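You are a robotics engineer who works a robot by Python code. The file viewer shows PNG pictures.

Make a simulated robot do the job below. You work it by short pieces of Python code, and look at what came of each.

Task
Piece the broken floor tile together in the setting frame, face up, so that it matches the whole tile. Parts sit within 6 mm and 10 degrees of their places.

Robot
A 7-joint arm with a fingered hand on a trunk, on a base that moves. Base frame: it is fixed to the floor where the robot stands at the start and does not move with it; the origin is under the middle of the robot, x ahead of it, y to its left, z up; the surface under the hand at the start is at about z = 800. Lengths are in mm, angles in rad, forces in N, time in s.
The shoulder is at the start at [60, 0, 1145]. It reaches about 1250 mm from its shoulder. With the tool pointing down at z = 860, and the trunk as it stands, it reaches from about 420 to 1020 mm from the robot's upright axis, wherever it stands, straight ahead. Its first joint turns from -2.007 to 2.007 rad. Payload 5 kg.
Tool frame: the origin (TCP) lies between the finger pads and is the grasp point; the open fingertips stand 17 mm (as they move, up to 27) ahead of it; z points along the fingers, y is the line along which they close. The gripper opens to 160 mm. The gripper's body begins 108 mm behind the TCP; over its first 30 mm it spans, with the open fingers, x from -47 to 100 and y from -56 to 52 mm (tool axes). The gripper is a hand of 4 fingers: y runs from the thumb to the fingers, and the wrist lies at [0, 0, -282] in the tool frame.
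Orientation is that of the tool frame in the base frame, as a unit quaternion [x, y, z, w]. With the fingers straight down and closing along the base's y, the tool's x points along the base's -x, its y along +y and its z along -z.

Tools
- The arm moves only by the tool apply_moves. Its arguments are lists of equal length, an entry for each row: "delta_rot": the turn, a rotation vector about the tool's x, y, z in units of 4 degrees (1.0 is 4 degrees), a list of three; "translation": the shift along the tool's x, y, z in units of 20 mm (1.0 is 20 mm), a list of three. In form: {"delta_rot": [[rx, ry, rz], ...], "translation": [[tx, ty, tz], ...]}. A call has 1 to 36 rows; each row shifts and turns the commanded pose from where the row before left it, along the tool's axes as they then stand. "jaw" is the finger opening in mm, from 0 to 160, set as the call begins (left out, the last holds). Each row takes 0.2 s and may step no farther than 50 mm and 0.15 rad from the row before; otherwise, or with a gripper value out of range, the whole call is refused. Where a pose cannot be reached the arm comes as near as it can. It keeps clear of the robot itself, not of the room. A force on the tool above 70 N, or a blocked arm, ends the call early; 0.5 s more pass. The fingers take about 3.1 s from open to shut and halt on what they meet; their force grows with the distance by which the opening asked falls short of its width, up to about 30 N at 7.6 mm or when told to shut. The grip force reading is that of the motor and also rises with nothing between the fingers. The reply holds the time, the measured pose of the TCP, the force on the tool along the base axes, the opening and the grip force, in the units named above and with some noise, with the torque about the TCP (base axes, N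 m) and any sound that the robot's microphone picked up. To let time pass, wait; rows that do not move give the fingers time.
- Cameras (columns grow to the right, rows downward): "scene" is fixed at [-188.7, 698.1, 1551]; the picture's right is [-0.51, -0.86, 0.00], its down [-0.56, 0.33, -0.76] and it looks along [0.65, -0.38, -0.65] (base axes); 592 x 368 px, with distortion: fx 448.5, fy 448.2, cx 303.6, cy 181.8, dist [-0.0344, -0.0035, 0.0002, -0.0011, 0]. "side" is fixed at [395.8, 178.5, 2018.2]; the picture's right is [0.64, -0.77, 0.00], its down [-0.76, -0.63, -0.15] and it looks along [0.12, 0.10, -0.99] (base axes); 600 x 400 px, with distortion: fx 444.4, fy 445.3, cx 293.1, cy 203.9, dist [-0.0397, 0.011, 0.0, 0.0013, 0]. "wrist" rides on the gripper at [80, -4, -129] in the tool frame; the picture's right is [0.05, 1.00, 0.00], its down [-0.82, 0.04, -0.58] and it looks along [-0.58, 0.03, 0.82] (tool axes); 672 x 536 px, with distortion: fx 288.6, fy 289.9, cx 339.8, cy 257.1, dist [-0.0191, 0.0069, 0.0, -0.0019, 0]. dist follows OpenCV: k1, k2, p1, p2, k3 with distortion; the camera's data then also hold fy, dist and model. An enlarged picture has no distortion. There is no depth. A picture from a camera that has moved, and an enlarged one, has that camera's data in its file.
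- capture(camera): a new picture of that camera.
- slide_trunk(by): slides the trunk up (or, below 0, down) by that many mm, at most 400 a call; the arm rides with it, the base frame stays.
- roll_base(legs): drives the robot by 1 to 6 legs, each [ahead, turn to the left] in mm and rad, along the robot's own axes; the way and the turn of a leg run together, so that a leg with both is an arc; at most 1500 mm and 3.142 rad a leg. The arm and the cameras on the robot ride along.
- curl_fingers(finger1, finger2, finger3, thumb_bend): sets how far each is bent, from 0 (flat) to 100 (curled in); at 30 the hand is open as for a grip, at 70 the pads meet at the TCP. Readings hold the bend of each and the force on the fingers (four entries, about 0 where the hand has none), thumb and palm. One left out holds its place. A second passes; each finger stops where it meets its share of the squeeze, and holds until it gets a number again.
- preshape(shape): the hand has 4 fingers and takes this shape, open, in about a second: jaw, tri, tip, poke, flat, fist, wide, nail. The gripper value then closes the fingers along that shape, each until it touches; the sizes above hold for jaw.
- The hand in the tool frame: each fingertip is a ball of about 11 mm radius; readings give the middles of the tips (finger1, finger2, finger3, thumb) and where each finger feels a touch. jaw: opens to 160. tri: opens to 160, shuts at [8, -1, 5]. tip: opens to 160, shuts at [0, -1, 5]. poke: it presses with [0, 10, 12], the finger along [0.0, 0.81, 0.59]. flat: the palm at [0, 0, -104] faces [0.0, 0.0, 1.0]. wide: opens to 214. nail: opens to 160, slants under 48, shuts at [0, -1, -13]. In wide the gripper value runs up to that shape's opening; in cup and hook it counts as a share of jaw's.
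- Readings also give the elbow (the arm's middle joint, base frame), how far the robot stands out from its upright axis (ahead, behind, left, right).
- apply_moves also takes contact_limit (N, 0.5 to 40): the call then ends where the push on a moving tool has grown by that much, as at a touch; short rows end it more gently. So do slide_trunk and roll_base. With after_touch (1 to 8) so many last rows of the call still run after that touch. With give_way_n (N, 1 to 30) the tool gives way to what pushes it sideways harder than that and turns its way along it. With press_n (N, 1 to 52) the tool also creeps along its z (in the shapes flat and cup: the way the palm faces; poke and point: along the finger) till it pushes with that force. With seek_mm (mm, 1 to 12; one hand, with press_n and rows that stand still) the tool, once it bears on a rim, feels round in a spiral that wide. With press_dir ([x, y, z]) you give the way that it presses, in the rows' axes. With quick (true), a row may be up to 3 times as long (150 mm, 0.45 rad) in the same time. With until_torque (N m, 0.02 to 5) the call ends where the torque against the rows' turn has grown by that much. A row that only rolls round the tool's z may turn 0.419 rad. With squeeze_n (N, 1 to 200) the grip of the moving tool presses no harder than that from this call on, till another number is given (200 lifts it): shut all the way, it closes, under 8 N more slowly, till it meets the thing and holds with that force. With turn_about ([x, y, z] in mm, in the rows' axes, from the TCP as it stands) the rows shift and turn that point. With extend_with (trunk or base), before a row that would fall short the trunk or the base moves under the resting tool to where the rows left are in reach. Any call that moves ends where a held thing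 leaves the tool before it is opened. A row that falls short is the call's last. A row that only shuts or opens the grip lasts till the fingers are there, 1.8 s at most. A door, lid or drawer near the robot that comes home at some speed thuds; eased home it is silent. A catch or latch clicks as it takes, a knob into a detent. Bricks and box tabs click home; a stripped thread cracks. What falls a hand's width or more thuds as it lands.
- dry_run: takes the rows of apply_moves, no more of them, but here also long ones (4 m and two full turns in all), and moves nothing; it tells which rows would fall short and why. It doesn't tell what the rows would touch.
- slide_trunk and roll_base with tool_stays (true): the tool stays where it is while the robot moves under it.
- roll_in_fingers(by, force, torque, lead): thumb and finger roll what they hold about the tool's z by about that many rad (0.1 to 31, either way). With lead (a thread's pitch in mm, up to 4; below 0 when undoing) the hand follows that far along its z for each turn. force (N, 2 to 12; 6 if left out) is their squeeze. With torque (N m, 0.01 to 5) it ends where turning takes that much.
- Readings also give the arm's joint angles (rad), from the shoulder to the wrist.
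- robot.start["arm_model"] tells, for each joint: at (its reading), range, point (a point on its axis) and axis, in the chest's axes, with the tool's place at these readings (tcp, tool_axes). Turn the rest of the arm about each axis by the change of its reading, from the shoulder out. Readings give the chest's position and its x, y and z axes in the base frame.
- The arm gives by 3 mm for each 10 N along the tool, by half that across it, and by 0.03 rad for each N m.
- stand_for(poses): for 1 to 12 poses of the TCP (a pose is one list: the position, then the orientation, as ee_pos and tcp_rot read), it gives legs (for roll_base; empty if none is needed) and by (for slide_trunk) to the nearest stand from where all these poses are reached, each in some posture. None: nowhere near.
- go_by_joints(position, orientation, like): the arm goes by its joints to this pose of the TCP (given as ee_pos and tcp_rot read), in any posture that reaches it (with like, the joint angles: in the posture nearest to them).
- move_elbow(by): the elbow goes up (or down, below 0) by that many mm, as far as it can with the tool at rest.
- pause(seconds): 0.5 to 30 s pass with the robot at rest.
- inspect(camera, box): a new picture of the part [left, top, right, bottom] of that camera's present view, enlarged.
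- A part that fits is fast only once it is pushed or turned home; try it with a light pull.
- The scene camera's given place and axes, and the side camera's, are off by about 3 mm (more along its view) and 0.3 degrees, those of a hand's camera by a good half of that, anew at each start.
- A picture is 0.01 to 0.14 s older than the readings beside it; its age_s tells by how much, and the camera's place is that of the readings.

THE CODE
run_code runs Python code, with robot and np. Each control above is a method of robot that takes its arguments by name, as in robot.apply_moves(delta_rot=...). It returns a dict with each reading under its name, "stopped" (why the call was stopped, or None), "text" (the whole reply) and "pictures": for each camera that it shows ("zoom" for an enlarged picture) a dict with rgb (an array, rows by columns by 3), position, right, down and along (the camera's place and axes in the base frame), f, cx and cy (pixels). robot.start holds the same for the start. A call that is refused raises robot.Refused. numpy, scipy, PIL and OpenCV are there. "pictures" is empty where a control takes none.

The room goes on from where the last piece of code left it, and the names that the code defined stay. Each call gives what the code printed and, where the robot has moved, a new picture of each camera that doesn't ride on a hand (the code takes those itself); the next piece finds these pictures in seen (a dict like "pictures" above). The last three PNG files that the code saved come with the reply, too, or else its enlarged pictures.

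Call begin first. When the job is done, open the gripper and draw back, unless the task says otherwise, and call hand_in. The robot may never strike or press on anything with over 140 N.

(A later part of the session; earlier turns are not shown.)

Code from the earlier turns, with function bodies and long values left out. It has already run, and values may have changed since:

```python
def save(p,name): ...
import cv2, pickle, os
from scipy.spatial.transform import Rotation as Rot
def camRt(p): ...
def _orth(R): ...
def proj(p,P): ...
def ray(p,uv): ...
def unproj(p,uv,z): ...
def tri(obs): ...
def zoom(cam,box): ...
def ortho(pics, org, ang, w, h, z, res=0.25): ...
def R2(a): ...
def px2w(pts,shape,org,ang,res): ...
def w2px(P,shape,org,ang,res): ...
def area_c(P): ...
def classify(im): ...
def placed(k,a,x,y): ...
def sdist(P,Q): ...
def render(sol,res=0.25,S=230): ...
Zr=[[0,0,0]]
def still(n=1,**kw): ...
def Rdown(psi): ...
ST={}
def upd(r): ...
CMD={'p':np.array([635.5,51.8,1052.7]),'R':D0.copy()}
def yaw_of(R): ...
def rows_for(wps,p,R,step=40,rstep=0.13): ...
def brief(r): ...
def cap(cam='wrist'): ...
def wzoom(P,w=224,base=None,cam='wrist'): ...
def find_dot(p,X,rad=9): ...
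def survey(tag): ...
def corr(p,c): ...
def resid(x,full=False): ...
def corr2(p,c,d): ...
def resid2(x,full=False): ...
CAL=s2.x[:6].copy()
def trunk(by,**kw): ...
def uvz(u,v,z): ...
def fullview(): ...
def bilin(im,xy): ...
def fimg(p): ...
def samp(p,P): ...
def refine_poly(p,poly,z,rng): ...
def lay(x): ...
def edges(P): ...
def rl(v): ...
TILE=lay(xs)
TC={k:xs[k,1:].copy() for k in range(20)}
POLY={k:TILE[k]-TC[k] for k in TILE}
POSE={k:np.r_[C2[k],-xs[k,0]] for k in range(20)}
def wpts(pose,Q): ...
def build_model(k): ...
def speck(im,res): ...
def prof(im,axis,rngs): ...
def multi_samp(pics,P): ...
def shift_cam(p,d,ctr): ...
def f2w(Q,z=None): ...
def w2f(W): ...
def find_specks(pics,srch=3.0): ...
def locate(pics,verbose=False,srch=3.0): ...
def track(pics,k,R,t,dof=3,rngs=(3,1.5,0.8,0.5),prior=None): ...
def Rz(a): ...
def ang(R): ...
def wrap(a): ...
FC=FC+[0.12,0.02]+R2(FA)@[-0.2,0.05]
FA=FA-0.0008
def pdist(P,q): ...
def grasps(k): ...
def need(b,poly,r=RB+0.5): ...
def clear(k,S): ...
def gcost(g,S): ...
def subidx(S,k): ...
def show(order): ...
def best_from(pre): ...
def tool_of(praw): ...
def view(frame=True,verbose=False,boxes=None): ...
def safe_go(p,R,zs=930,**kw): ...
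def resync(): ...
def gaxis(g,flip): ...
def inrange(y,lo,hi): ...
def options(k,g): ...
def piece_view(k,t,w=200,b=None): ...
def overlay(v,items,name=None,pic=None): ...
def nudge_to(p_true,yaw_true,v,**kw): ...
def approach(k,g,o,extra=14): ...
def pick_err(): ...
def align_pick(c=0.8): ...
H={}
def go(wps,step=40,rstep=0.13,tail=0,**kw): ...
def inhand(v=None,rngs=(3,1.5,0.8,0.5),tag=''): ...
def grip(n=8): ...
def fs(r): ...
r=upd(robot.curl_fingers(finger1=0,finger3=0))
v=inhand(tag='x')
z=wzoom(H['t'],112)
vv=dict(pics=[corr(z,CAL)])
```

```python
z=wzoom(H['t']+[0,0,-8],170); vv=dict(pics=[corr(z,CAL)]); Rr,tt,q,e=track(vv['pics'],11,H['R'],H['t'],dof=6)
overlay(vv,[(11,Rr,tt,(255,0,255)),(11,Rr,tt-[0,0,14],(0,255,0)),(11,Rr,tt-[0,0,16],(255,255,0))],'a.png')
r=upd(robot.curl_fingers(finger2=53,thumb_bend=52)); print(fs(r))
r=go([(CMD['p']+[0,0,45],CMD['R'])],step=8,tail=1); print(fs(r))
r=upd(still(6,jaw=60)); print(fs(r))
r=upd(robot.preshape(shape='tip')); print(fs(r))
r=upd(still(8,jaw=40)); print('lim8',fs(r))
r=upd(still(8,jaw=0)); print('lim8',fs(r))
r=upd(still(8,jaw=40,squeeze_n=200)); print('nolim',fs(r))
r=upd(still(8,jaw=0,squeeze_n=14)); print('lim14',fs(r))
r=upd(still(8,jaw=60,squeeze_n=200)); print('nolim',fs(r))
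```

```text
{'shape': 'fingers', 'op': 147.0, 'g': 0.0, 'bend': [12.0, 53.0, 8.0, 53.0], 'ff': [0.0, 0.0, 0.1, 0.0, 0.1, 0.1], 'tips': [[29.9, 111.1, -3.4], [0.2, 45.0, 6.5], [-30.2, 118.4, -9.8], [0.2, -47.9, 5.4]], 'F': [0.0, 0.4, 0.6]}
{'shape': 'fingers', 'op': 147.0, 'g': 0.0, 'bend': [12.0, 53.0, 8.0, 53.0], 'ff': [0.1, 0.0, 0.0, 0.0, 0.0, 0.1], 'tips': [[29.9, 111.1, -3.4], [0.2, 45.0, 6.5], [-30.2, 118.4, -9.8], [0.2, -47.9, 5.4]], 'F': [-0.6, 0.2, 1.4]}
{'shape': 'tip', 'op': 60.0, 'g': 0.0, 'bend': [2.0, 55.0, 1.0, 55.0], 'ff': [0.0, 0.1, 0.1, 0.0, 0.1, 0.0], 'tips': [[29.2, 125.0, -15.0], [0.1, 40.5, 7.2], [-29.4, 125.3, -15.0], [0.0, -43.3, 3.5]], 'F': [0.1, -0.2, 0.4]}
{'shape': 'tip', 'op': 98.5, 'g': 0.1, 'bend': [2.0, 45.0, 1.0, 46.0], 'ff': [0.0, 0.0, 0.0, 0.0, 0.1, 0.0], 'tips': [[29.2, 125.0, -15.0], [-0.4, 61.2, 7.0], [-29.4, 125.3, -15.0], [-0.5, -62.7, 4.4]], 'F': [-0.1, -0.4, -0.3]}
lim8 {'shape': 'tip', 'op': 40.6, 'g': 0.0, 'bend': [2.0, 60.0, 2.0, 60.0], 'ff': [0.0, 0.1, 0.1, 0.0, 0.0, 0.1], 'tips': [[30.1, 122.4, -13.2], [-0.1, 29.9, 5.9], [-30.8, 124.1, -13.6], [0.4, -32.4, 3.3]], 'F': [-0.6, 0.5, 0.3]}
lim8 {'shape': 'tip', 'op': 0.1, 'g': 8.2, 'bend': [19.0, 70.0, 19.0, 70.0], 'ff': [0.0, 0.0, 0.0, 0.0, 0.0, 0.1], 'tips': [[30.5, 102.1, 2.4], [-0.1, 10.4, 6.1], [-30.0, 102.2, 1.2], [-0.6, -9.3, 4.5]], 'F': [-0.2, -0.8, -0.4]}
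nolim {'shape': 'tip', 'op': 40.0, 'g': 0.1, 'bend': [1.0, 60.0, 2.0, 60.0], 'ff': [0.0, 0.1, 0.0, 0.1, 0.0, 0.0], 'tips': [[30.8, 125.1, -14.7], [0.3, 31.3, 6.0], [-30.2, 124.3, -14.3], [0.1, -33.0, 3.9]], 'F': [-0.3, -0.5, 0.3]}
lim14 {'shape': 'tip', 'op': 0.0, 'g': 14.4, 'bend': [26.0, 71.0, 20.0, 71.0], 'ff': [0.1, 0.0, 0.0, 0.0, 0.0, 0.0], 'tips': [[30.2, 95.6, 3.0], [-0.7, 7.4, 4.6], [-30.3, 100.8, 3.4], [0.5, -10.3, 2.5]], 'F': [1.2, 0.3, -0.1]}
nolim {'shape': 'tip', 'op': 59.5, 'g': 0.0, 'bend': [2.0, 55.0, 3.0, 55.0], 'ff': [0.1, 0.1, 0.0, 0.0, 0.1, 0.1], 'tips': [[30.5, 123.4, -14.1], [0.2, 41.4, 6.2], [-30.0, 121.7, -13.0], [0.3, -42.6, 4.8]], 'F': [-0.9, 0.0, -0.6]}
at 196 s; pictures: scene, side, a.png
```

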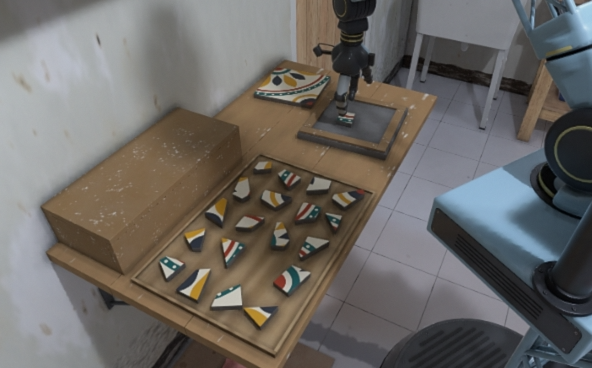

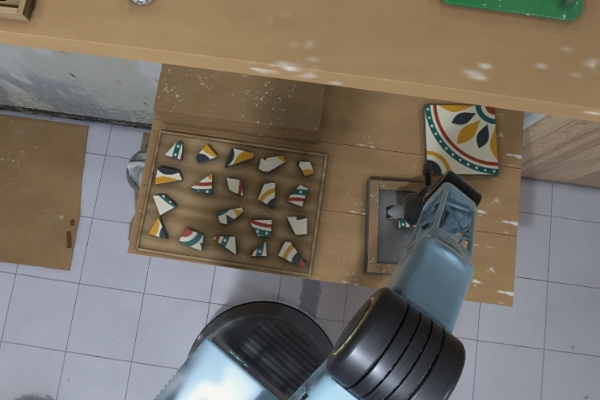

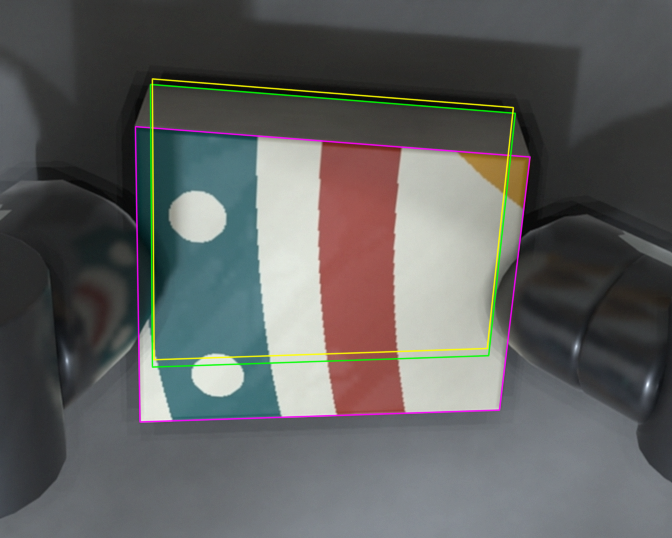

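```python
v=view(verbose=True); R_,t_,q,e=track(v['pics'],11,H['R'],H['t'],dof=6); print(t_,w2f(t_),np.degrees(Rot.from_matrix(R_).as_euler('xyz')),q)
POSE[11]=np.r_[t_[:2],ang(R_)]; ZP=841.0
w=wpts(POSE[11],H['c']); r=go([(np.r_[w,844],CMD['R'])],step=6,tail=1,jaw=64); print(fs(r))
r=upd(robot.curl_fingers(finger2=70,thumb_bend=70)) if False else r
r=upd(still(3,jaw=52,squeeze_n=8)); print(fs(r))
r=upd(robot.curl_fingers(finger2=66,thumb_bend=66)); print('curl',fs(r))
r=upd(robot.pause(seconds=1)); print('curl',fs(r))
r=upd(still(3,jaw=60,squeeze_n=200)); print(fs(r))
r=upd(still(4,jaw=46)); print('46',fs(r))
r=upd(still(4,jaw=60)); print(fs(r))
```

```text
specks 29 inl 29 med 0.06 [ 0.3 -0.9  0.2] [-0.15  0.51  0.51]
[703.77932609  30.2700359  841.06701844] [-21.258119    21.36544754] [ 6.72827629e-02 -5.87999425e-03 -5.38877178e+01] 0.9840182648401826
{'shape': 'tip', 'op': 62.9, 'g': 0.0, 'bend': [2.0, 54.0, 3.0, 54.0], 'ff': [0.0, 0.5, 0.1, 0.0, 0.6, 0.0], 'tips': [[30.5, 123.4, -14.1], [-0.5, 41.9, 5.9], [-30.0, 121.7, -13.0], [-0.3, -43.9, 3.7]], 'F': [-0.1, 0.1, 1.1]}
{'shape': 'tip', 'op': 51.9, 'g': 0.0, 'bend': [3.0, 57.0, 3.0, 57.0], 'ff': [0.1, 1.3, 0.0, 0.0, 1.1, 0.0], 'tips': [[30.2, 122.2, -11.8], [-0.4, 36.8, 6.2], [-30.3, 122.1, -11.0], [-0.5, -38.6, 4.4]], 'F': [0.4, 0.5, 2.3]}
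curl {'shape': 'fingers', 'op': 151.4, 'g': 2.3, 'bend': [1.0, 57.0, 2.0, 59.0], 'ff': [0.1, 1.2, 0.0, 0.0, 3.7, 0.0], 'tips': [[30.0, 124.9, -14.8], [0.6, 36.4, 7.6], [-30.1, 123.7, -13.6], [0.6, -37.1, 6.1]], 'F': [-0.1, -0.4, 4.3]}
curl {'shape': 'fingers', 'op': 151.5, 'g': 2.1, 'bend': [1.0, 57.0, 2.0, 59.0], 'ff': [0.0, 1.1, 0.0, 0.1, 3.7, 0.0], 'tips': [[30.0, 124.9, -14.8], [0.6, 36.4, 7.6], [-30.1, 123.7, -13.6], [0.6, -37.1, 6.1]], 'F': [-0.8, 0.2, 4.6]}
{'shape': 'tip', 'op': 57.2, 'g': 0.1, 'bend': [2.0, 56.0, 6.0, 56.0], 'ff': [0.0, 2.2, 0.0, 0.0, 0.0, 0.0], 'tips': [[29.9, 123.7, -13.7], [-0.3, 39.1, 5.3], [-29.7, 118.7, -9.3], [0.0, -41.8, 3.9]], 'F': [-0.6, 0.5, 2.6]}
46 {'shape': 'tip', 'op': 46.9, 'g': 4.5, 'bend': [16.0, 59.0, 16.0, 58.0], 'ff': [0.0, 4.3, 0.1, 0.0, 5.3, 0.1], 'tips': [[30.4, 108.0, -2.3], [-0.1, 32.9, 6.2], [-29.9, 107.4, -2.7], [-0.4, -35.7, 4.3]], 'F': [-0.3, 0.9, 1.7]}
{'shape': 'tip', 'op': 61.1, 'g': 0.0, 'bend': [2.0, 55.0, 2.0, 55.0], 'ff': [0.0, 0.7, 0.0, 0.0, 0.5, 0.0], 'tips': [[30.1, 124.1, -14.1], [0.6, 41.0, 6.1], [-29.5, 123.6, -12.5], [0.2, -42.7, 4.4]], 'F': [-0.1, -0.3, 0.5]}
at 206 s; pictures: scene, side, 505_zoom.png, 506_zoom.png, 507_zoom.png
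```

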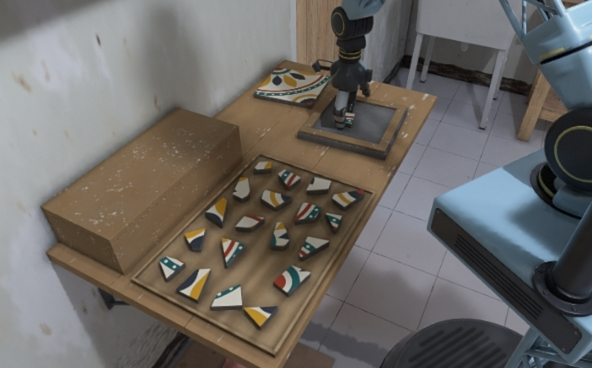

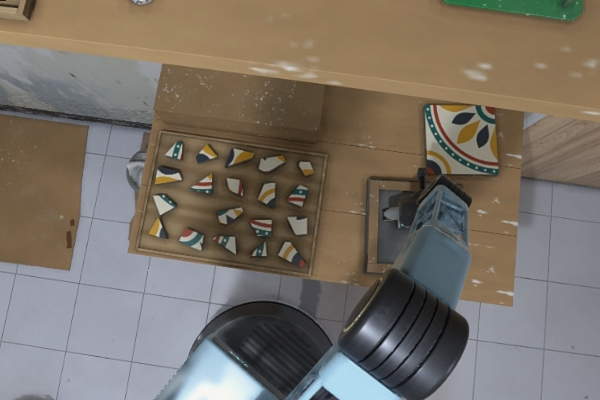

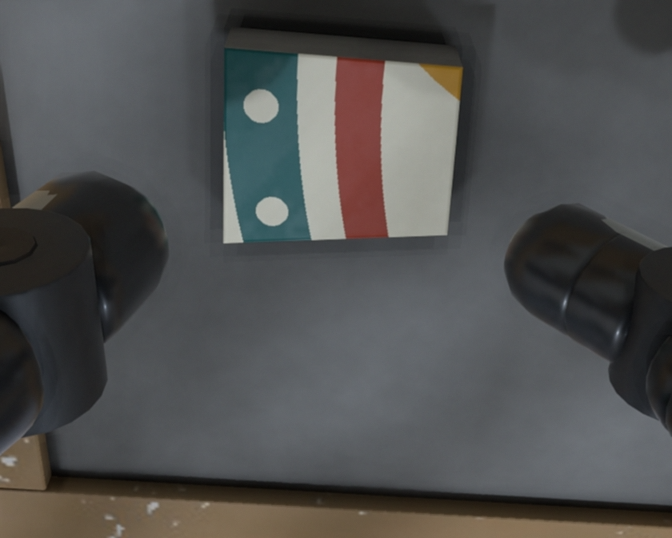

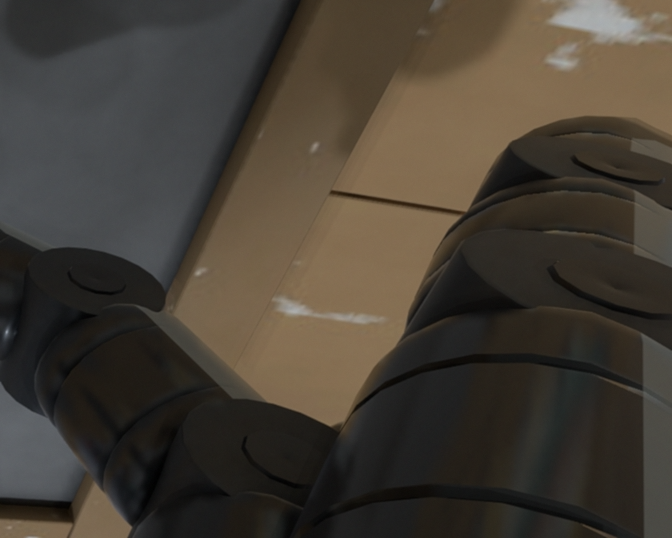

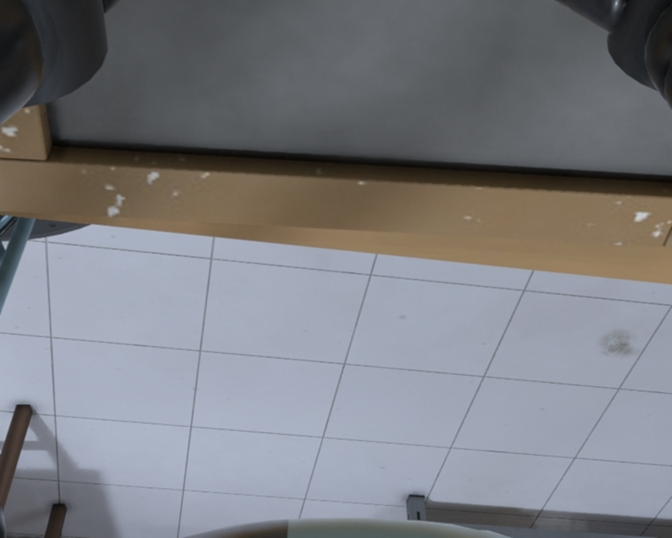

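```python
v=view(verbose=True); print(v['p'],ST['p'],ST['r'].get('touch')); R_,t_,q,e=track(v['pics'],11,H['R'],H['t'],dof=6); print(t_)
r=go([(CMD['p']+[0,0,2.5],CMD['R'])],step=6,tail=2); print(fs(r))
v=view(verbose=True); print(v['p'],ST['p'])
r=upd(still(3,jaw=54,squeeze_n=8)); print(fs(r))
r=upd(robot.curl_fingers(finger2=70,thumb_bend=70)); print('curl',fs(r),r.get('touch'))
r=upd(robot.pause(seconds=1)); print('curl',fs(r))
inhand()
save(cap(),'a.png')
```

```text
specks 20 inl 20 med 0.05 [ 0.1 -0.6  0.2] [0.57 1.44 0.93]
[706.18111519  31.61493276 841.25001037] [707.3  30.7 841.4] [None, [0.1, 41.4, 19.6], None, [8.1, -47.3, 17.4]]
[702.73506278  30.96594106 841.06971505]
{'shape': 'tip', 'op': 60.0, 'g': 0.1, 'bend': [2.0, 55.0, 1.0, 55.0], 'ff': [0.0, 0.0, 0.0, 0.1, 0.0, 0.1], 'tips': [[30.2, 123.9, -15.2], [0.6, 41.0, 6.1], [-30.2, 125.5, -15.5], [0.2, -42.7, 4.4]], 'F': [0.4, 0.8, 0.3]}
specks 21 inl 21 med 0.06 [ 0.5 -0.8  1.7] [-0.25  0.24 -0.04]
[706.21706892  31.7134321  843.16015709] [707.6  31.5 841.7]
{'shape': 'tip', 'op': 54.0, 'g': 0.1, 'bend': [2.0, 57.0, 2.0, 56.0], 'ff': [0.0, 0.0, 0.1, 0.1, 0.0, 0.1], 'tips': [[29.8, 125.3, -14.6], [-0.7, 36.6, 6.3], [-29.6, 123.0, -12.0], [0.0, -40.1, 3.6]], 'F': [-0.3, -0.7, -0.7]}
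curl {'shape': 'fingers', 'op': 149.6, 'g': 3.3, 'bend': [2.0, 57.0, 2.0, 62.0], 'ff': [0.1, 2.2, 0.0, 0.0, 4.3, 0.0], 'tips': [[29.8, 125.3, -14.6], [0.0, 35.3, 8.9], [-29.6, 123.0, -12.0], [0.5, -36.1, 8.7]], 'F': [-0.2, 0.3, 3.8]} [None, [-0.9, 27.9, 12.6], None, [1.4, -32.5, 13.9]]
curl {'shape': 'fingers', 'op': 149.6, 'g': 3.3, 'bend': [2.0, 57.0, 2.0, 62.0], 'ff': [0.0, 2.2, 0.0, 0.1, 4.4, 0.0], 'tips': [[29.8, 125.3, -14.6], [0.0, 35.3, 8.9], [-29.6, 123.0, -12.0], [0.5, -36.1, 8.7]], 'F': [-0.7, 1.0, 4.0]}
 inhand  [-3.4  0.6  3.6] moved [-2.7  0.7  0.4] tilt xy [-0.   0.1] turn 0.4 q 0.95
at 211 s; pictures: scene, side, a.png
```

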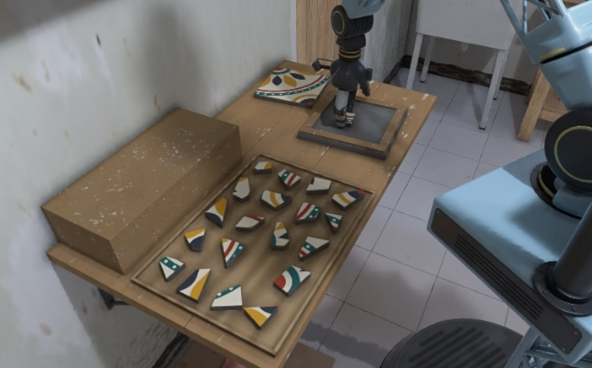

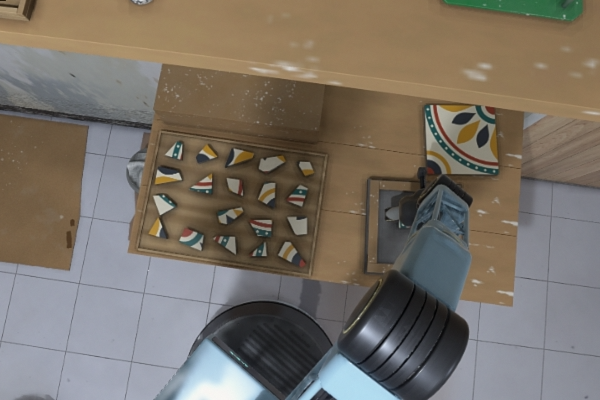

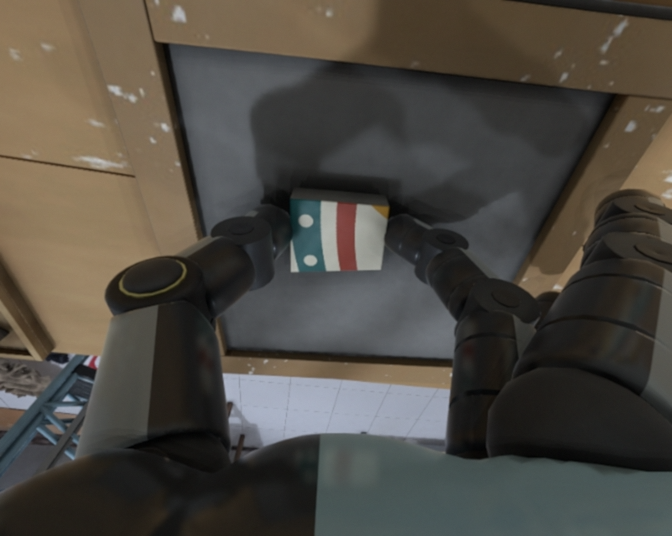

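```python
def sync(p,R,g=0.4):
    CMD['p']=CMD['p']+g*(np.asarray(p)-CMD['p'])
    if R is not None: CMD['R']=Rot.from_rotvec(g*0.6*Rot.from_matrix(R@CMD['R'].T).as_rotvec()).as_matrix()@CMD['R']
def go(wps,step=40,rstep=0.13,tail=0,nosync=False,**kw):
    W,T,p,R=rows_for(wps,CMD['p'],CMD['R'],step,rstep)
    W+=Zr*tail;T+=Zr*tail; dist=np.linalg.norm(p-CMD['p'])
    for i in range(0,len(W),36):
        r=upd(robot.apply_moves(delta_rot=W[i:i+36],translation=T[i:i+36],**kw))
        if r['stopped']:
            CMD['p']=ST['p'].copy(); CMD['R']=ST['R'].copy() if abs(Rot.from_matrix(ST['R'].T@R).magnitude())>0.012 else R; return r
    CMD['p']=p;CMD['R']=R
    if not nosync and dist>8 and np.linalg.norm(r['force'])<2: sync(ST['p'],ST['R'],0.5 if dist>100 else 0.3)
    return r
r=upd(still(3,jaw=60,squeeze_n=200)); print(fs(r))
v=view(verbose=True); CMD['p']=v['p'].copy(); R_,t_,q,e=track(v['pics'],11,H['R'],H['t'],dof=4); POSE[11]=np.r_[t_[:2],ang(R_)]
r=go([(np.r_[wpts(POSE[11],H['c']),844.3],CMD['R'])],tail=2); v=view(); print(v['p'])
r=upd(still(3,jaw=0,squeeze_n=3)); print('3N',fs(r))
r=upd(still(3)); print('3N',fs(r))
r=go([(CMD['p']+[0,0,4],CMD['R'])],step=2,tail=1); print('up',fs(r)); inhand()
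r=upd(robot.curl_fingers(finger1=0,finger3=0)); print('curl',fs(r)); inhand()
r=upd(still(2,squeeze_n=30)); print('sq30',fs(r))
r=upd(robot.curl_fingers(finger1=0,finger3=0)); print('curl',fs(r)); inhand()
```

```text
{'shape': 'tip', 'op': 59.3, 'g': 0.1, 'bend': [2.0, 55.0, 1.0, 55.0], 'ff': [0.1, 0.0, 0.0, 0.0, 0.1, 0.0], 'tips': [[29.8, 125.3, -14.6], [0.1, 40.9, 7.0], [-30.1, 125.1, -14.8], [-0.3, -42.6, 4.7]], 'F': [-0.4, -0.4, 0.0]}
specks 21 inl 21 med 0.06 [-0.5 -0.5  2. ] [-0.15  0.51  0.03]
[705.69149545  28.79601445 845.07171821]
3N {'shape': 'tip', 'op': 46.2, 'g': 3.2, 'bend': [13.0, 59.0, 11.0, 58.0], 'ff': [0.0, 2.8, 0.1, 0.0, 2.8, 0.0], 'tips': [[30.1, 111.6, -4.1], [-0.1, 33.3, 5.7], [-29.9, 114.5, -6.0], [-0.4, -36.9, 4.3]], 'F': [0.1, 0.1, 0.2]}
3N {'shape': 'tip', 'op': 46.2, 'g': 3.0, 'bend': [14.0, 59.0, 14.0, 58.0], 'ff': [0.0, 2.8, 0.0, 0.0, 2.8, 0.1], 'tips': [[29.9, 110.4, -3.8], [-0.1, 33.3, 5.7], [-31.0, 110.8, -4.1], [-0.4, -36.9, 4.3]], 'F': [0.6, -0.3, -0.1]}
up {'shape': 'tip', 'op': 46.2, 'g': 2.9, 'bend': [14.0, 59.0, 14.0, 58.0], 'ff': [0.0, 2.8, 0.1, 0.0, 2.6, 0.0], 'tips': [[29.9, 110.4, -3.8], [-0.1, 33.3, 5.7], [-31.0, 110.8, -4.1], [-0.4, -36.9, 4.3]], 'F': [0.8, -0.8, 0.2]}
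 inhand  [-1.1 -0.8  3.7] moved [ 2.3 -1.4  0.1] tilt xy [-0.6  0.2] turn 0.1 q 0.93
curl {'shape': 'fingers', 'op': 142.6, 'g': 3.6, 'bend': [7.0, 59.0, 8.0, 58.0], 'ff': [0.1, 2.8, 0.0, 0.1, 2.7, 0.1], 'tips': [[30.0, 118.2, -7.5], [0.6, 33.5, 6.4], [-30.0, 116.4, -7.2], [-0.4, -36.9, 4.3]], 'F': [0.1, 0.2, -1.2]}
 inhand  [-1.1 -0.6  3.5] moved [-0.   0.2 -0.2] tilt xy [-0.1  0.2] turn 0.0 q 0.93
sq30 {'shape': 'fingers', 'op': 151.1, 'g': 3.1, 'bend': [1.0, 59.0, 1.0, 58.0], 'ff': [0.0, 2.9, 0.0, 0.0, 2.7, 0.0], 'tips': [[30.5, 125.2, -15.6], [0.6, 33.5, 6.4], [-30.5, 124.5, -15.6], [-0.4, -36.9, 4.3]], 'F': [-0.5, -1.2, -1.0]}
curl {'shape': 'fingers', 'op': 151.4, 'g': 2.3, 'bend': [0.0, 59.0, 0.0, 58.0], 'ff': [0.1, 2.8, 0.0, 0.1, 2.6, 0.0], 'tips': [[29.9, 126.3, -15.8], [0.6, 33.5, 6.4], [-30.1, 125.8, -16.4], [-0.4, -36.9, 4.3]], 'F': [0.5, 0.4, -0.6]}
 inhand  [-1.1 -0.6  3.5] moved [-0. -0. -0.] tilt xy [-0.1  0.2] turn -0.0 q 0.93
at 219 s; pictures: scene, side, 558_zoom.png, 561_zoom.png, 565_zoom.png
```

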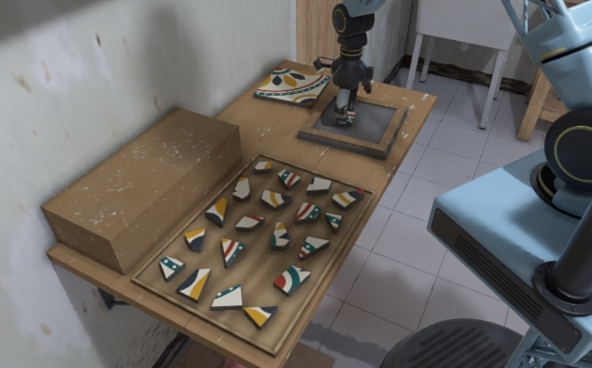

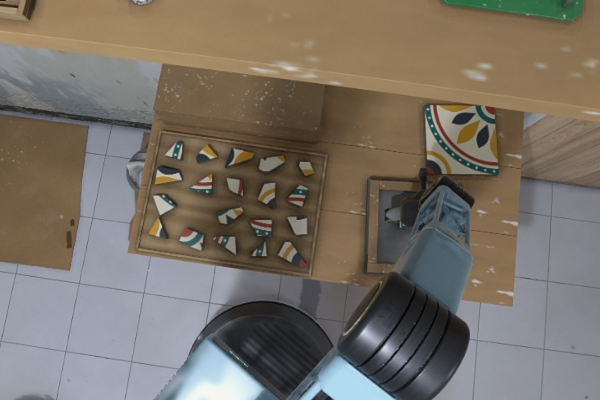

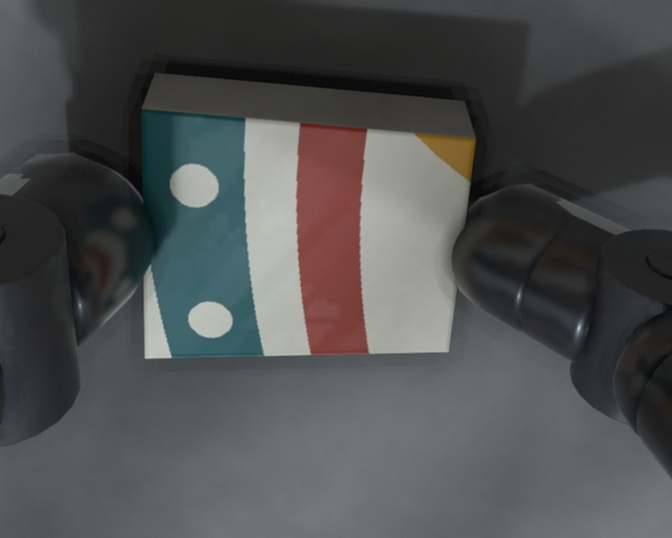

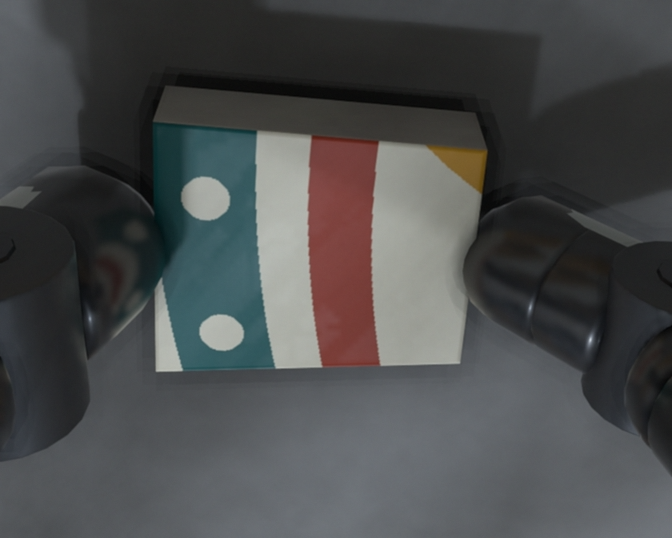

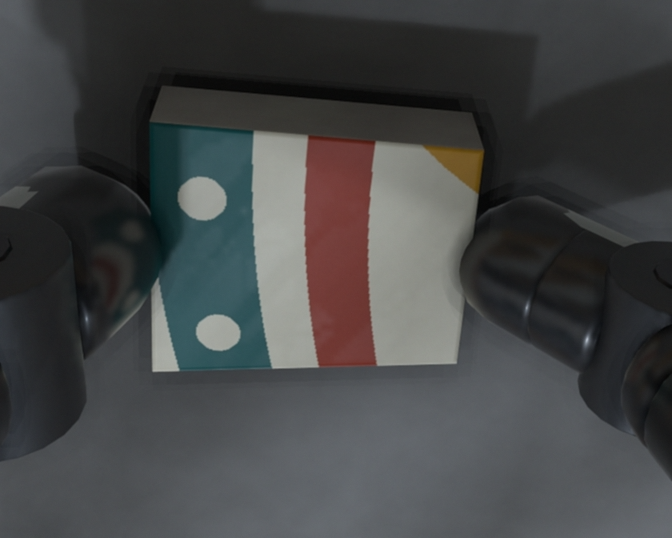

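```python
lib3=r'''
TH=16.0; ZP=841.0; ZTOUCH=841.5   # top of a laid shard; TCP height when the tips touch the frame floor
def fpose(pose): return np.r_[w2f(pose[:2]),wrap(pose[2]-FA)]
def wpose(k,d): return np.r_[f2w(TC[k]+np.asarray(d[:2])),FA+np.radians(d[2])]
def dev(k,pose=None):
    f=fpose(POSE[k] if pose is None else pose); return np.r_[f[:2]-TC[k],np.degrees(f[2])]
def measure(v,ks=None,quiet=False,rngs=(2,1,0.5)):
    out={}
    for k in (PLACED if ks is None else ks):
        R,t,q,e=track(v['pics'],k,Rz(POSE[k][2]),np.r_[POSE[k][:2],ZP],dof=3,rngs=rngs)
        if q>0.55 and e<0.15:
            n=np.r_[t[:2],ang(R)]; d=dev(k,n)-dev(k); POSE[k]=n; out[k]=q
            if not quiet and (np.abs(d[:2]).max()>0.35 or abs(d[2])>0.7): print('   %d moved'%k,d.round(1),'now',dev(k).round(1),'q%.2f'%q)
    return out
def held_err(v,tg,ztop):
    """tool pose that puts the held shard at world pose tg"""
    dth=wrap(tg[2]-ang(H['R'])); Q=Rz(dth)
    p=np.r_[tg[:2],ztop]+Q@(v['p']-H['t']); return p,yaw_of(v['R'])+np.degrees(dth)
def look_held(tag=''):
    v=view(); inhand(v,tag=tag); d=dev(H['k'],np.r_[H['t'][:2],ang(H['R'])]); H['d']=d
    print('  held dev',d.round(1),'above %.1f'%(H['t'][2]-ZP),'tcp z %.1f'%v['p'][2],'specks',v['n']); return v
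def servo(d,above,tol=0.7,n=4,tag='',**kw):
    tg=wpose(H['k'],d)
    for it in range(n+1):
        v=look_held(tag); e=H['d']-d
        if (np.hypot(*e[:2])<tol and abs(e[2])<0.6 and abs(H['t'][2]-ZP-above)<1.6) or it==n: break
        p,yw=held_err(v,tg,ZP+above); big=np.linalg.norm(p-v['p'])>3
        r=nudge_to(v['p']+(p-v['p'])*(1 if big else 0.8),yw,v,tail=1,nosync=True,**kw)
        if r['stopped']: print('  stopped',r['force'],r.get('touch')); v=look_held(tag); break
    return v
def lower(dz,step=0.8,lim=2.5,dxy=(0,0)):
    r=go([(CMD['p']+np.r_[R2(FA)@np.asarray(dxy,float),-dz],CMD['R'])],step=step,contact_limit=lim,tail=1,nosync=True)
    print('  lower',bool(r['stopped']),r['force'],r['finger forces'],r.get('touch')); return r
def pinch_width():
    f=ST['r']['fingertips']; return f[1][1]-f[3][1]-23.0
def release(extra=7):
    r=upd(still(4,jaw=float(pinch_width()+extra))); print('  release',r['opening'],r['finger forces'],r['force'],[x for x in r['text'].split('\n') if 'sound' in x or 'heard' in x]); return r
def top_view(v,name='a.png',ctr=None,size=250,res=0.3,ideal=True):
    c=FC if ctr is None else f2w(ctr); im=np.ascontiguousarray(np.clip(ortho(v['pics'],c,FA,size,size,ZP,res)*1.2,0,255).astype(np.uint8))
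    def pl(Q,col): cv2.polylines(im,[np.round(w2px(Q,im.shape,c,FA,res)*16).astype(np.int32)],True,col,1,cv2.LINE_AA,shift=4)
    pl(f2w([(-100,-100),(100,-100),(100,100),(-100,100)]),(0,255,255))
    if ideal:
        for k in range(20):
            if k not in PLACED: pl(f2w(TILE[k]),(0,200,0))
    for k in PLACED: pl(wpts(POSE[k],POLY[k]),(255,0,255))
    if name: save(im,name)
    return im
def after_release(up=35):
    k=H['k']; POSE[k]=np.r_[H['t'][:2],ang(H['R'])]
    if k not in PLACED: PLACED.append(k)
    r=go([(CMD['p']+[0,0,14],CMD['R'])],step=3); r=go([(CMD['p']+[0,0,up-14],CMD['R'])],step=10,tail=2)
    v=view(); R,t,q,e=track(v['pics'],k,Rz(POSE[k][2]),np.r_[POSE[k][:2],ZP],dof=6,rngs=(5,3,1.5,0.8,0.5))
    print(' laid %d'%k,dev(k,np.r_[t[:2],ang(R)]).round(1),'dz %.1f tilt %.1f q %.2f'%(t[2]-ZP,np.degrees(np.arccos(R[2,2])),q),'specks',v['n'])
    if q>0.4: POSE[k]=np.r_[t[:2],ang(R)]
    measure(v); top_view(v); H['rest']=(R,t,q); return v
'''
exec(lib3); open('lib3.py','w').write(lib3); PLACED=[]
r=go([(CMD['p']+[0,0,10],CMD['R'])],step=4)
r=go([(np.r_[f2w(TC[11]+[2,-2]),CMD['p'][2]],CMD['R'])],step=15,tail=1)
v=servo(np.array([1.5,-1.5,0]),11)
r=lower(v['p'][2]-848.8); v=look_held(); save(wzoom(v['p'],100,cam='scene'),'b.png'); top_view(v)
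```

```text
inhand  [-1.1 -0.6  3.5] moved [-0.  -0.   0.1] tilt xy [-0.1  0.2] turn -0.0 q 0.93
  held dev [ 0.9 -2.9 -0.4] above 13.7 tcp z 858.2 specks 23
 inhand  [-1.1 -0.6  3.5] moved [-0.  0.  0.] tilt xy [-0.1  0.2] turn -0.0 q 0.94
  held dev [ 1.7 -1.1  0.2] above 11.7 tcp z 856.2 specks 23
  lower False [0.1, 0.0, -0.3] [0.0, 2.8, 0.0, 0.2, 2.7, 0.0] [None, [0.4, 25.2, 6.7], None, [0.3, -25.7, 6.4]]
 inhand  [-1.1 -0.6  3.5] moved [ 0. -0. -0.] tilt xy [-0.1  0.2] turn 0.0 q 0.93
  held dev [ 2.2 -1.2  0.1] above 4.6 tcp z 849.1 specks 20
at 225 s; pictures: scene, side, b.png, a.png
```

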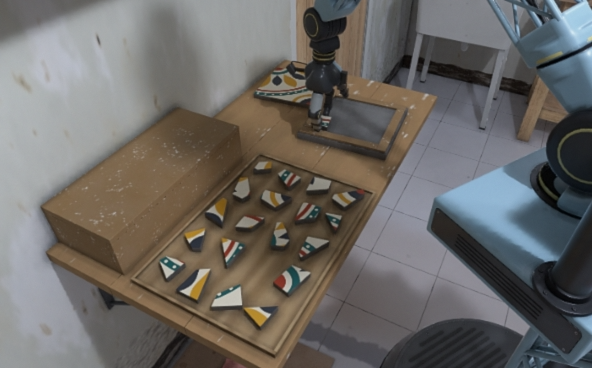

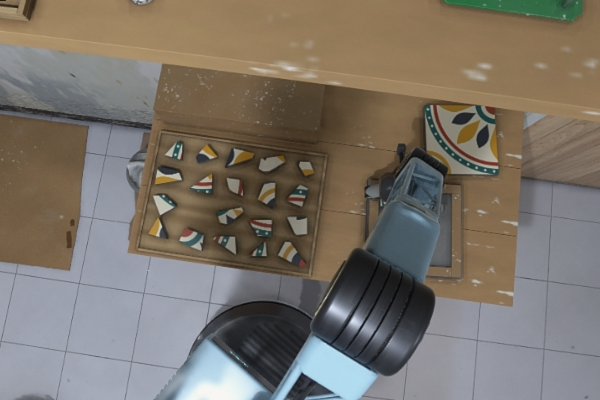

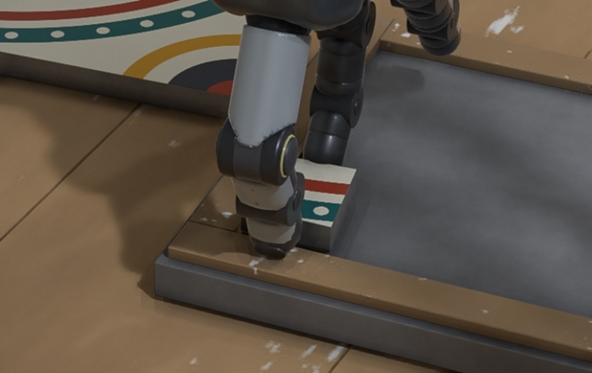

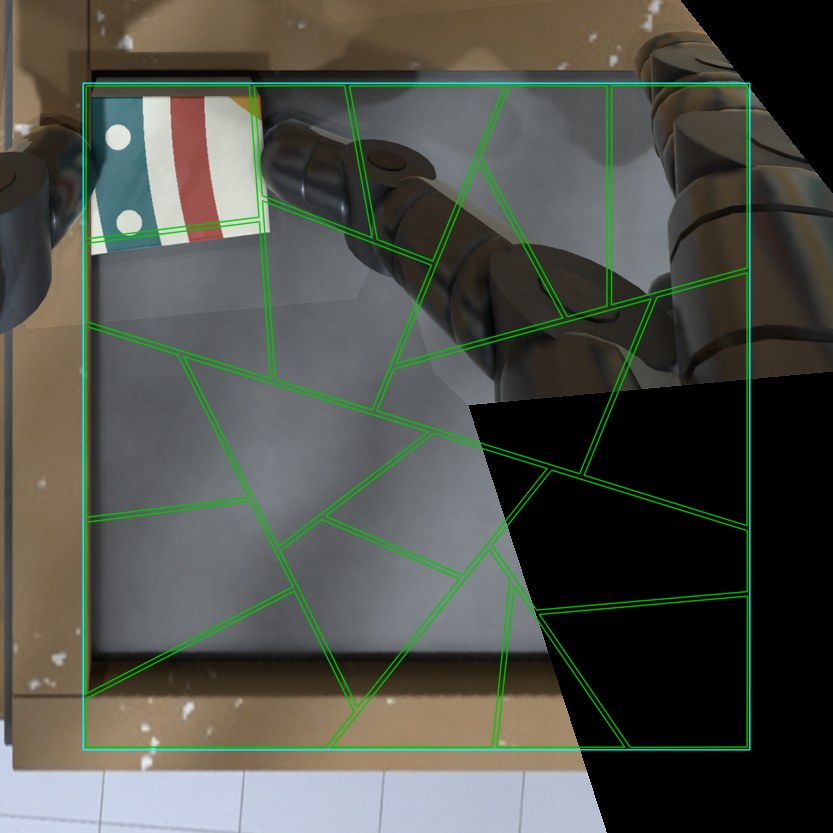

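```python
r=release(); v=after_release()
```

```text
release 53.6 [0.0, 0.0, 0.0, 0.1, 0.1, 0.0] [0.0, 0.3, -0.2] []
 laid 11 [ 1.7 -1.1 -0.2] dz 0.1 tilt 0.2 q 0.98 specks 29
at 229 s; pictures: scene, side, a.png
```

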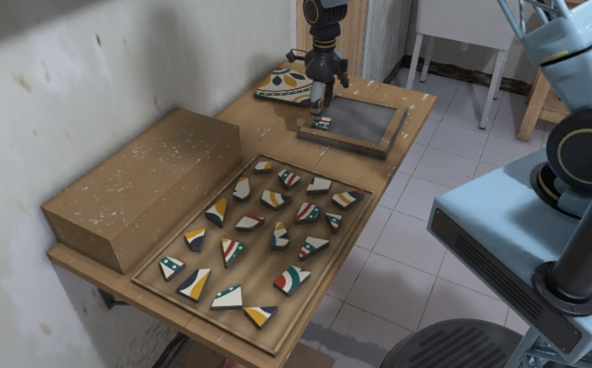

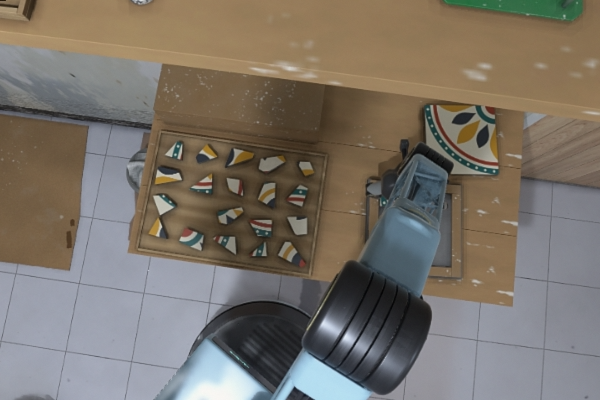

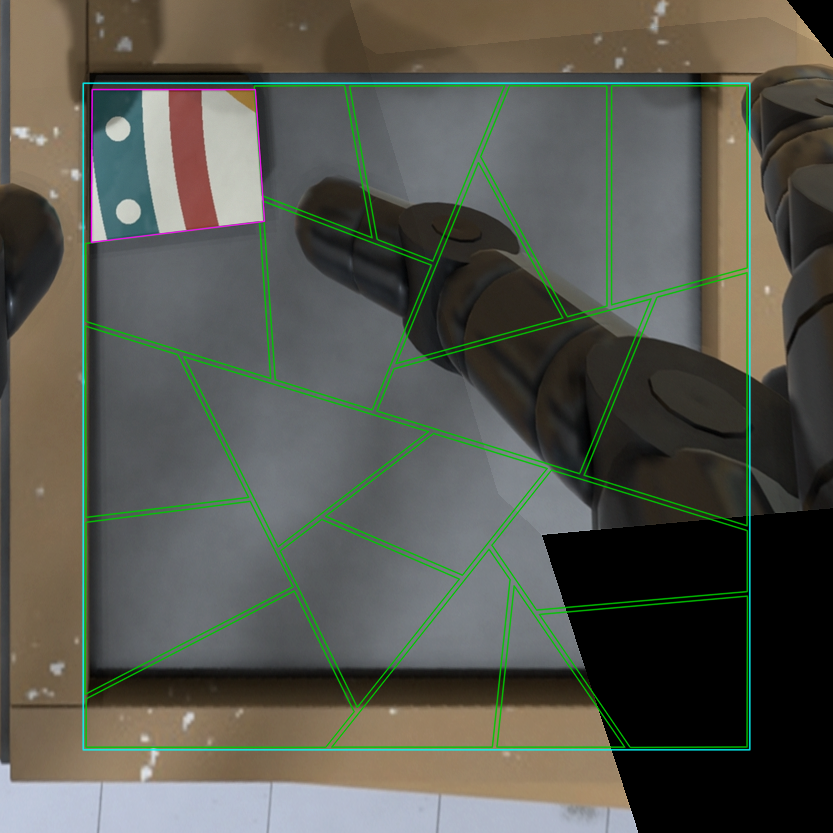

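```python
def goto_true(p,yaw,n=2,tol=1.2,**kw):
    r=go([(p,Rdown(yaw))],tail=1,**kw); CMD['yaw']=yaw
    for i in range(n):
        v=view(); e=np.asarray(p)-v['p']
        if np.linalg.norm(e)<tol or i==n-1: break
        nudge_to(p,yaw,v,tail=1,nosync=True)
    return v
k=11
v=goto_true(np.r_[POSE[k][:2],ZTOUCH+16+5],CMD['yaw'],jaw=8,step=10); print(v['p'],fs(ST['r']))
r=lower(9,step=0.6,lim=2)
r=upd(still(3,press_n=3)); print(fs(r),r.get('touch'))
v=view(); measure(v); print(dev(k),v['p']); p0=v['p']
CMD['p']=ST['p'].copy()
r=go([(CMD['p']+np.r_[R2(FA)@[-3.5,3],0],CMD['R'])],step=0.7,press_n=3,tail=1,nosync=True); print(fs(r),r.get('touch'))
v=view(); measure(v); print(dev(k),(v['p']-p0)[:2]@R2(FA)); top_view(v)
```

```text
[717.67206254 103.65253177 862.2545302 ] {'shape': 'tip', 'op': 12.5, 'g': 0.2, 'bend': [4.0, 68.0, 1.0, 66.0], 'ff': [0.0, 0.0, 0.0, 0.0, 0.0, 0.0], 'tips': [[29.5, 120.1, -10.8], [-0.3, 15.4, 6.4], [-29.6, 123.8, -14.2], [0.3, -19.4, 3.6]], 'F': [-0.4, -0.7, -0.4]}
  lower True [0.4, -0.3, 0.1] [0.0, 0.1, 0.0, 0.1, 0.7, 0.0] [None, None, None, [2.3, -18.4, 18.6]]
{'shape': 'tip', 'op': 6.9, 'g': 0.0, 'bend': [2.0, 68.0, 2.0, 68.0], 'ff': [0.0, 0.0, 0.1, 0.0, 5.9, 0.0], 'tips': [[29.8, 123.3, -14.8], [-0.5, 13.8, 6.7], [-30.3, 123.4, -13.0], [0.7, -15.4, 4.3]], 'F': [-1.1, -0.5, 4.8]} [None, None, None, [0.6, -18.1, 18.6]]
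[ 1.7001164  -1.14792726 -0.17065533] [718.39756715 104.4902152  857.84646282]
{'shape': 'tip', 'op': 8.6, 'g': 0.0, 'bend': [2.0, 68.0, 2.0, 68.0], 'ff': [0.0, 0.1, 0.0, 0.1, 2.9, 0.1], 'tips': [[29.8, 123.3, -14.8], [-0.9, 14.9, 6.4], [-30.3, 123.4, -13.0], [-0.2, -16.6, 4.3]], 'F': [-0.5, -0.4, 2.7]} [None, None, None, [-0.3, -19.3, 20.0]]
[ 1.7001164  -1.14792726 -0.17065533] [-3.04129816  2.14455348]
at 236 s; pictures: scene, side, a.png
```

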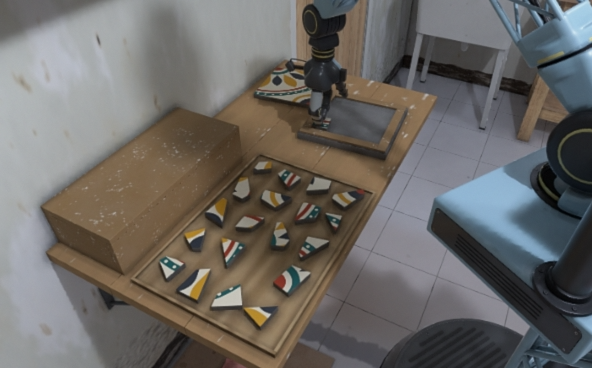

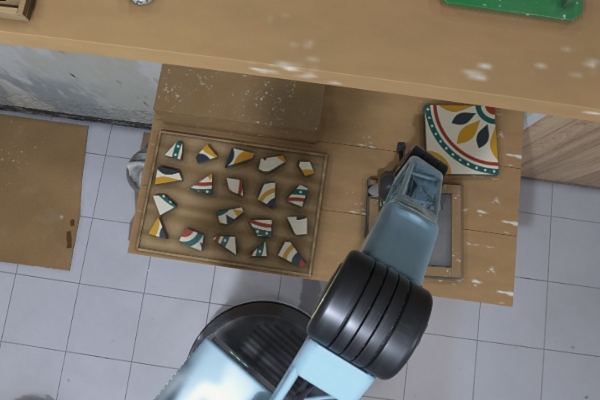

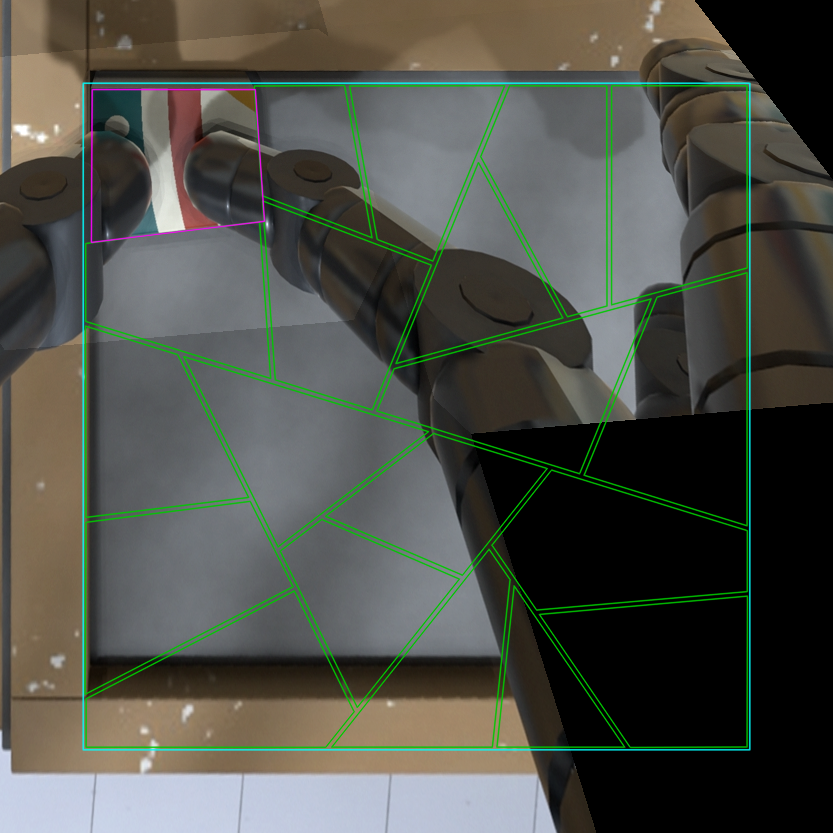

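```python
r=go([(CMD['p']+[0,0,25],CMD['R'])],step=6,tail=1)
r=upd(still(8,jaw=140)); r=upd(robot.curl_fingers(finger1=0,finger2=32,finger3=0,thumb_bend=0)); r=upd(robot.pause(seconds=1)); print(fs(r))
def tipw(v): return v['p']+v['R']@np.array(ST['r']['fingertips'][1])
tip=np.array(r['fingertips'][1]); yaw=-144
p=np.r_[POSE[11][:2]-(Rdown(yaw)@tip)[:2],ZTOUCH+16+6]
print(w2f(p))
yaw=36.; p=np.r_[POSE[11][:2]-(Rdown(yaw)@tip)[:2],ZTOUCH+16+6]; print(w2f(p))
r=safe_go(p+[0,0,15],Rdown(yaw),zs=885,yaw=yaw,tail=1); v=goto_true(p,yaw,step=8); print(v['p'],v['n'],w2f(tipw(v))-TC[11])
r=lower(10,step=0.6,lim=2)
r=upd(still(3,press_n=3)); print(fs(r),r.get('touch'))
v=view(); print(measure(v),dev(11),v['p']); p0=v['p']
CMD['p']=ST['p'].copy()
r=go([(CMD['p']+np.r_[R2(FA)@[-3.5,3],0],CMD['R'])],step=0.7,press_n=3,tail=1,nosync=True); print(fs(r),r.get('touch'))
v=view(); print(measure(v),dev(11),(v['p']-p0)[:2]@R2(FA)); top_view(v); save(cap(),'b.png'); save(wzoom(tipw(v),100,cam='scene'),'c.png')
```

```text
{'shape': 'fingers', 'op': 225.7, 'g': 0.1, 'bend': [0.0, 32.0, 1.0, 28.0], 'ff': [0.0, 0.0, 0.0, 0.0, 0.0, 0.1], 'tips': [[30.4, 126.9, -16.8], [0.0, 86.1, 6.3], [-30.1, 123.6, -14.1], [0.3, -112.8, -7.9]], 'F': [-1.1, -0.7, -0.5]}
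[-158.90125428   76.40120927]
[13.29869061 76.53896926]
[768.49156353  34.70889247 863.08211228] 15 [ 1.5477155  -1.10984896]
  lower False [0.9, -1.8, 1.5] [0.0, 1.3, 0.0, 0.0, 0.1, 0.0] [None, [0.0, 87.5, 14.8], None, None]
{'shape': 'fingers', 'op': 225.8, 'g': 1.2, 'bend': [0.0, 32.0, 0.0, 28.0], 'ff': [0.0, 1.8, 0.0, 0.0, 0.0, 0.1], 'tips': [[30.4, 126.9, -16.8], [0.3, 87.1, 6.2], [-29.5, 124.8, -15.4], [0.3, -112.8, -7.9]], 'F': [-1.1, 1.0, 2.5]} [None, [0.6, 89.5, 14.8], None, None]
{11: np.float64(0.6575342465753424)} [ 1.35034213 -0.97111766 -0.23495934] [768.35644224  35.0462229  853.0654337 ]
{'shape': 'fingers', 'op': 225.8, 'g': 2.7, 'bend': [0.0, 32.0, 0.0, 28.0], 'ff': [0.1, 4.5, 0.1, 0.0, 0.1, 0.0], 'tips': [[30.4, 126.9, -16.8], [0.0, 86.2, 7.6], [-29.3, 126.4, -16.2], [0.3, -112.8, -7.9]], 'F': [-1.5, 0.6, 4.8]} [None, [0.3, 90.6, 15.8], None, None]
{11: np.float64(0.6872146118721462)} [ 1.48121875 -0.87619238 -0.26796033] [-4.35612964  2.61346346]
at 258 s; pictures: scene, side, a.png, b.png, c.png
```

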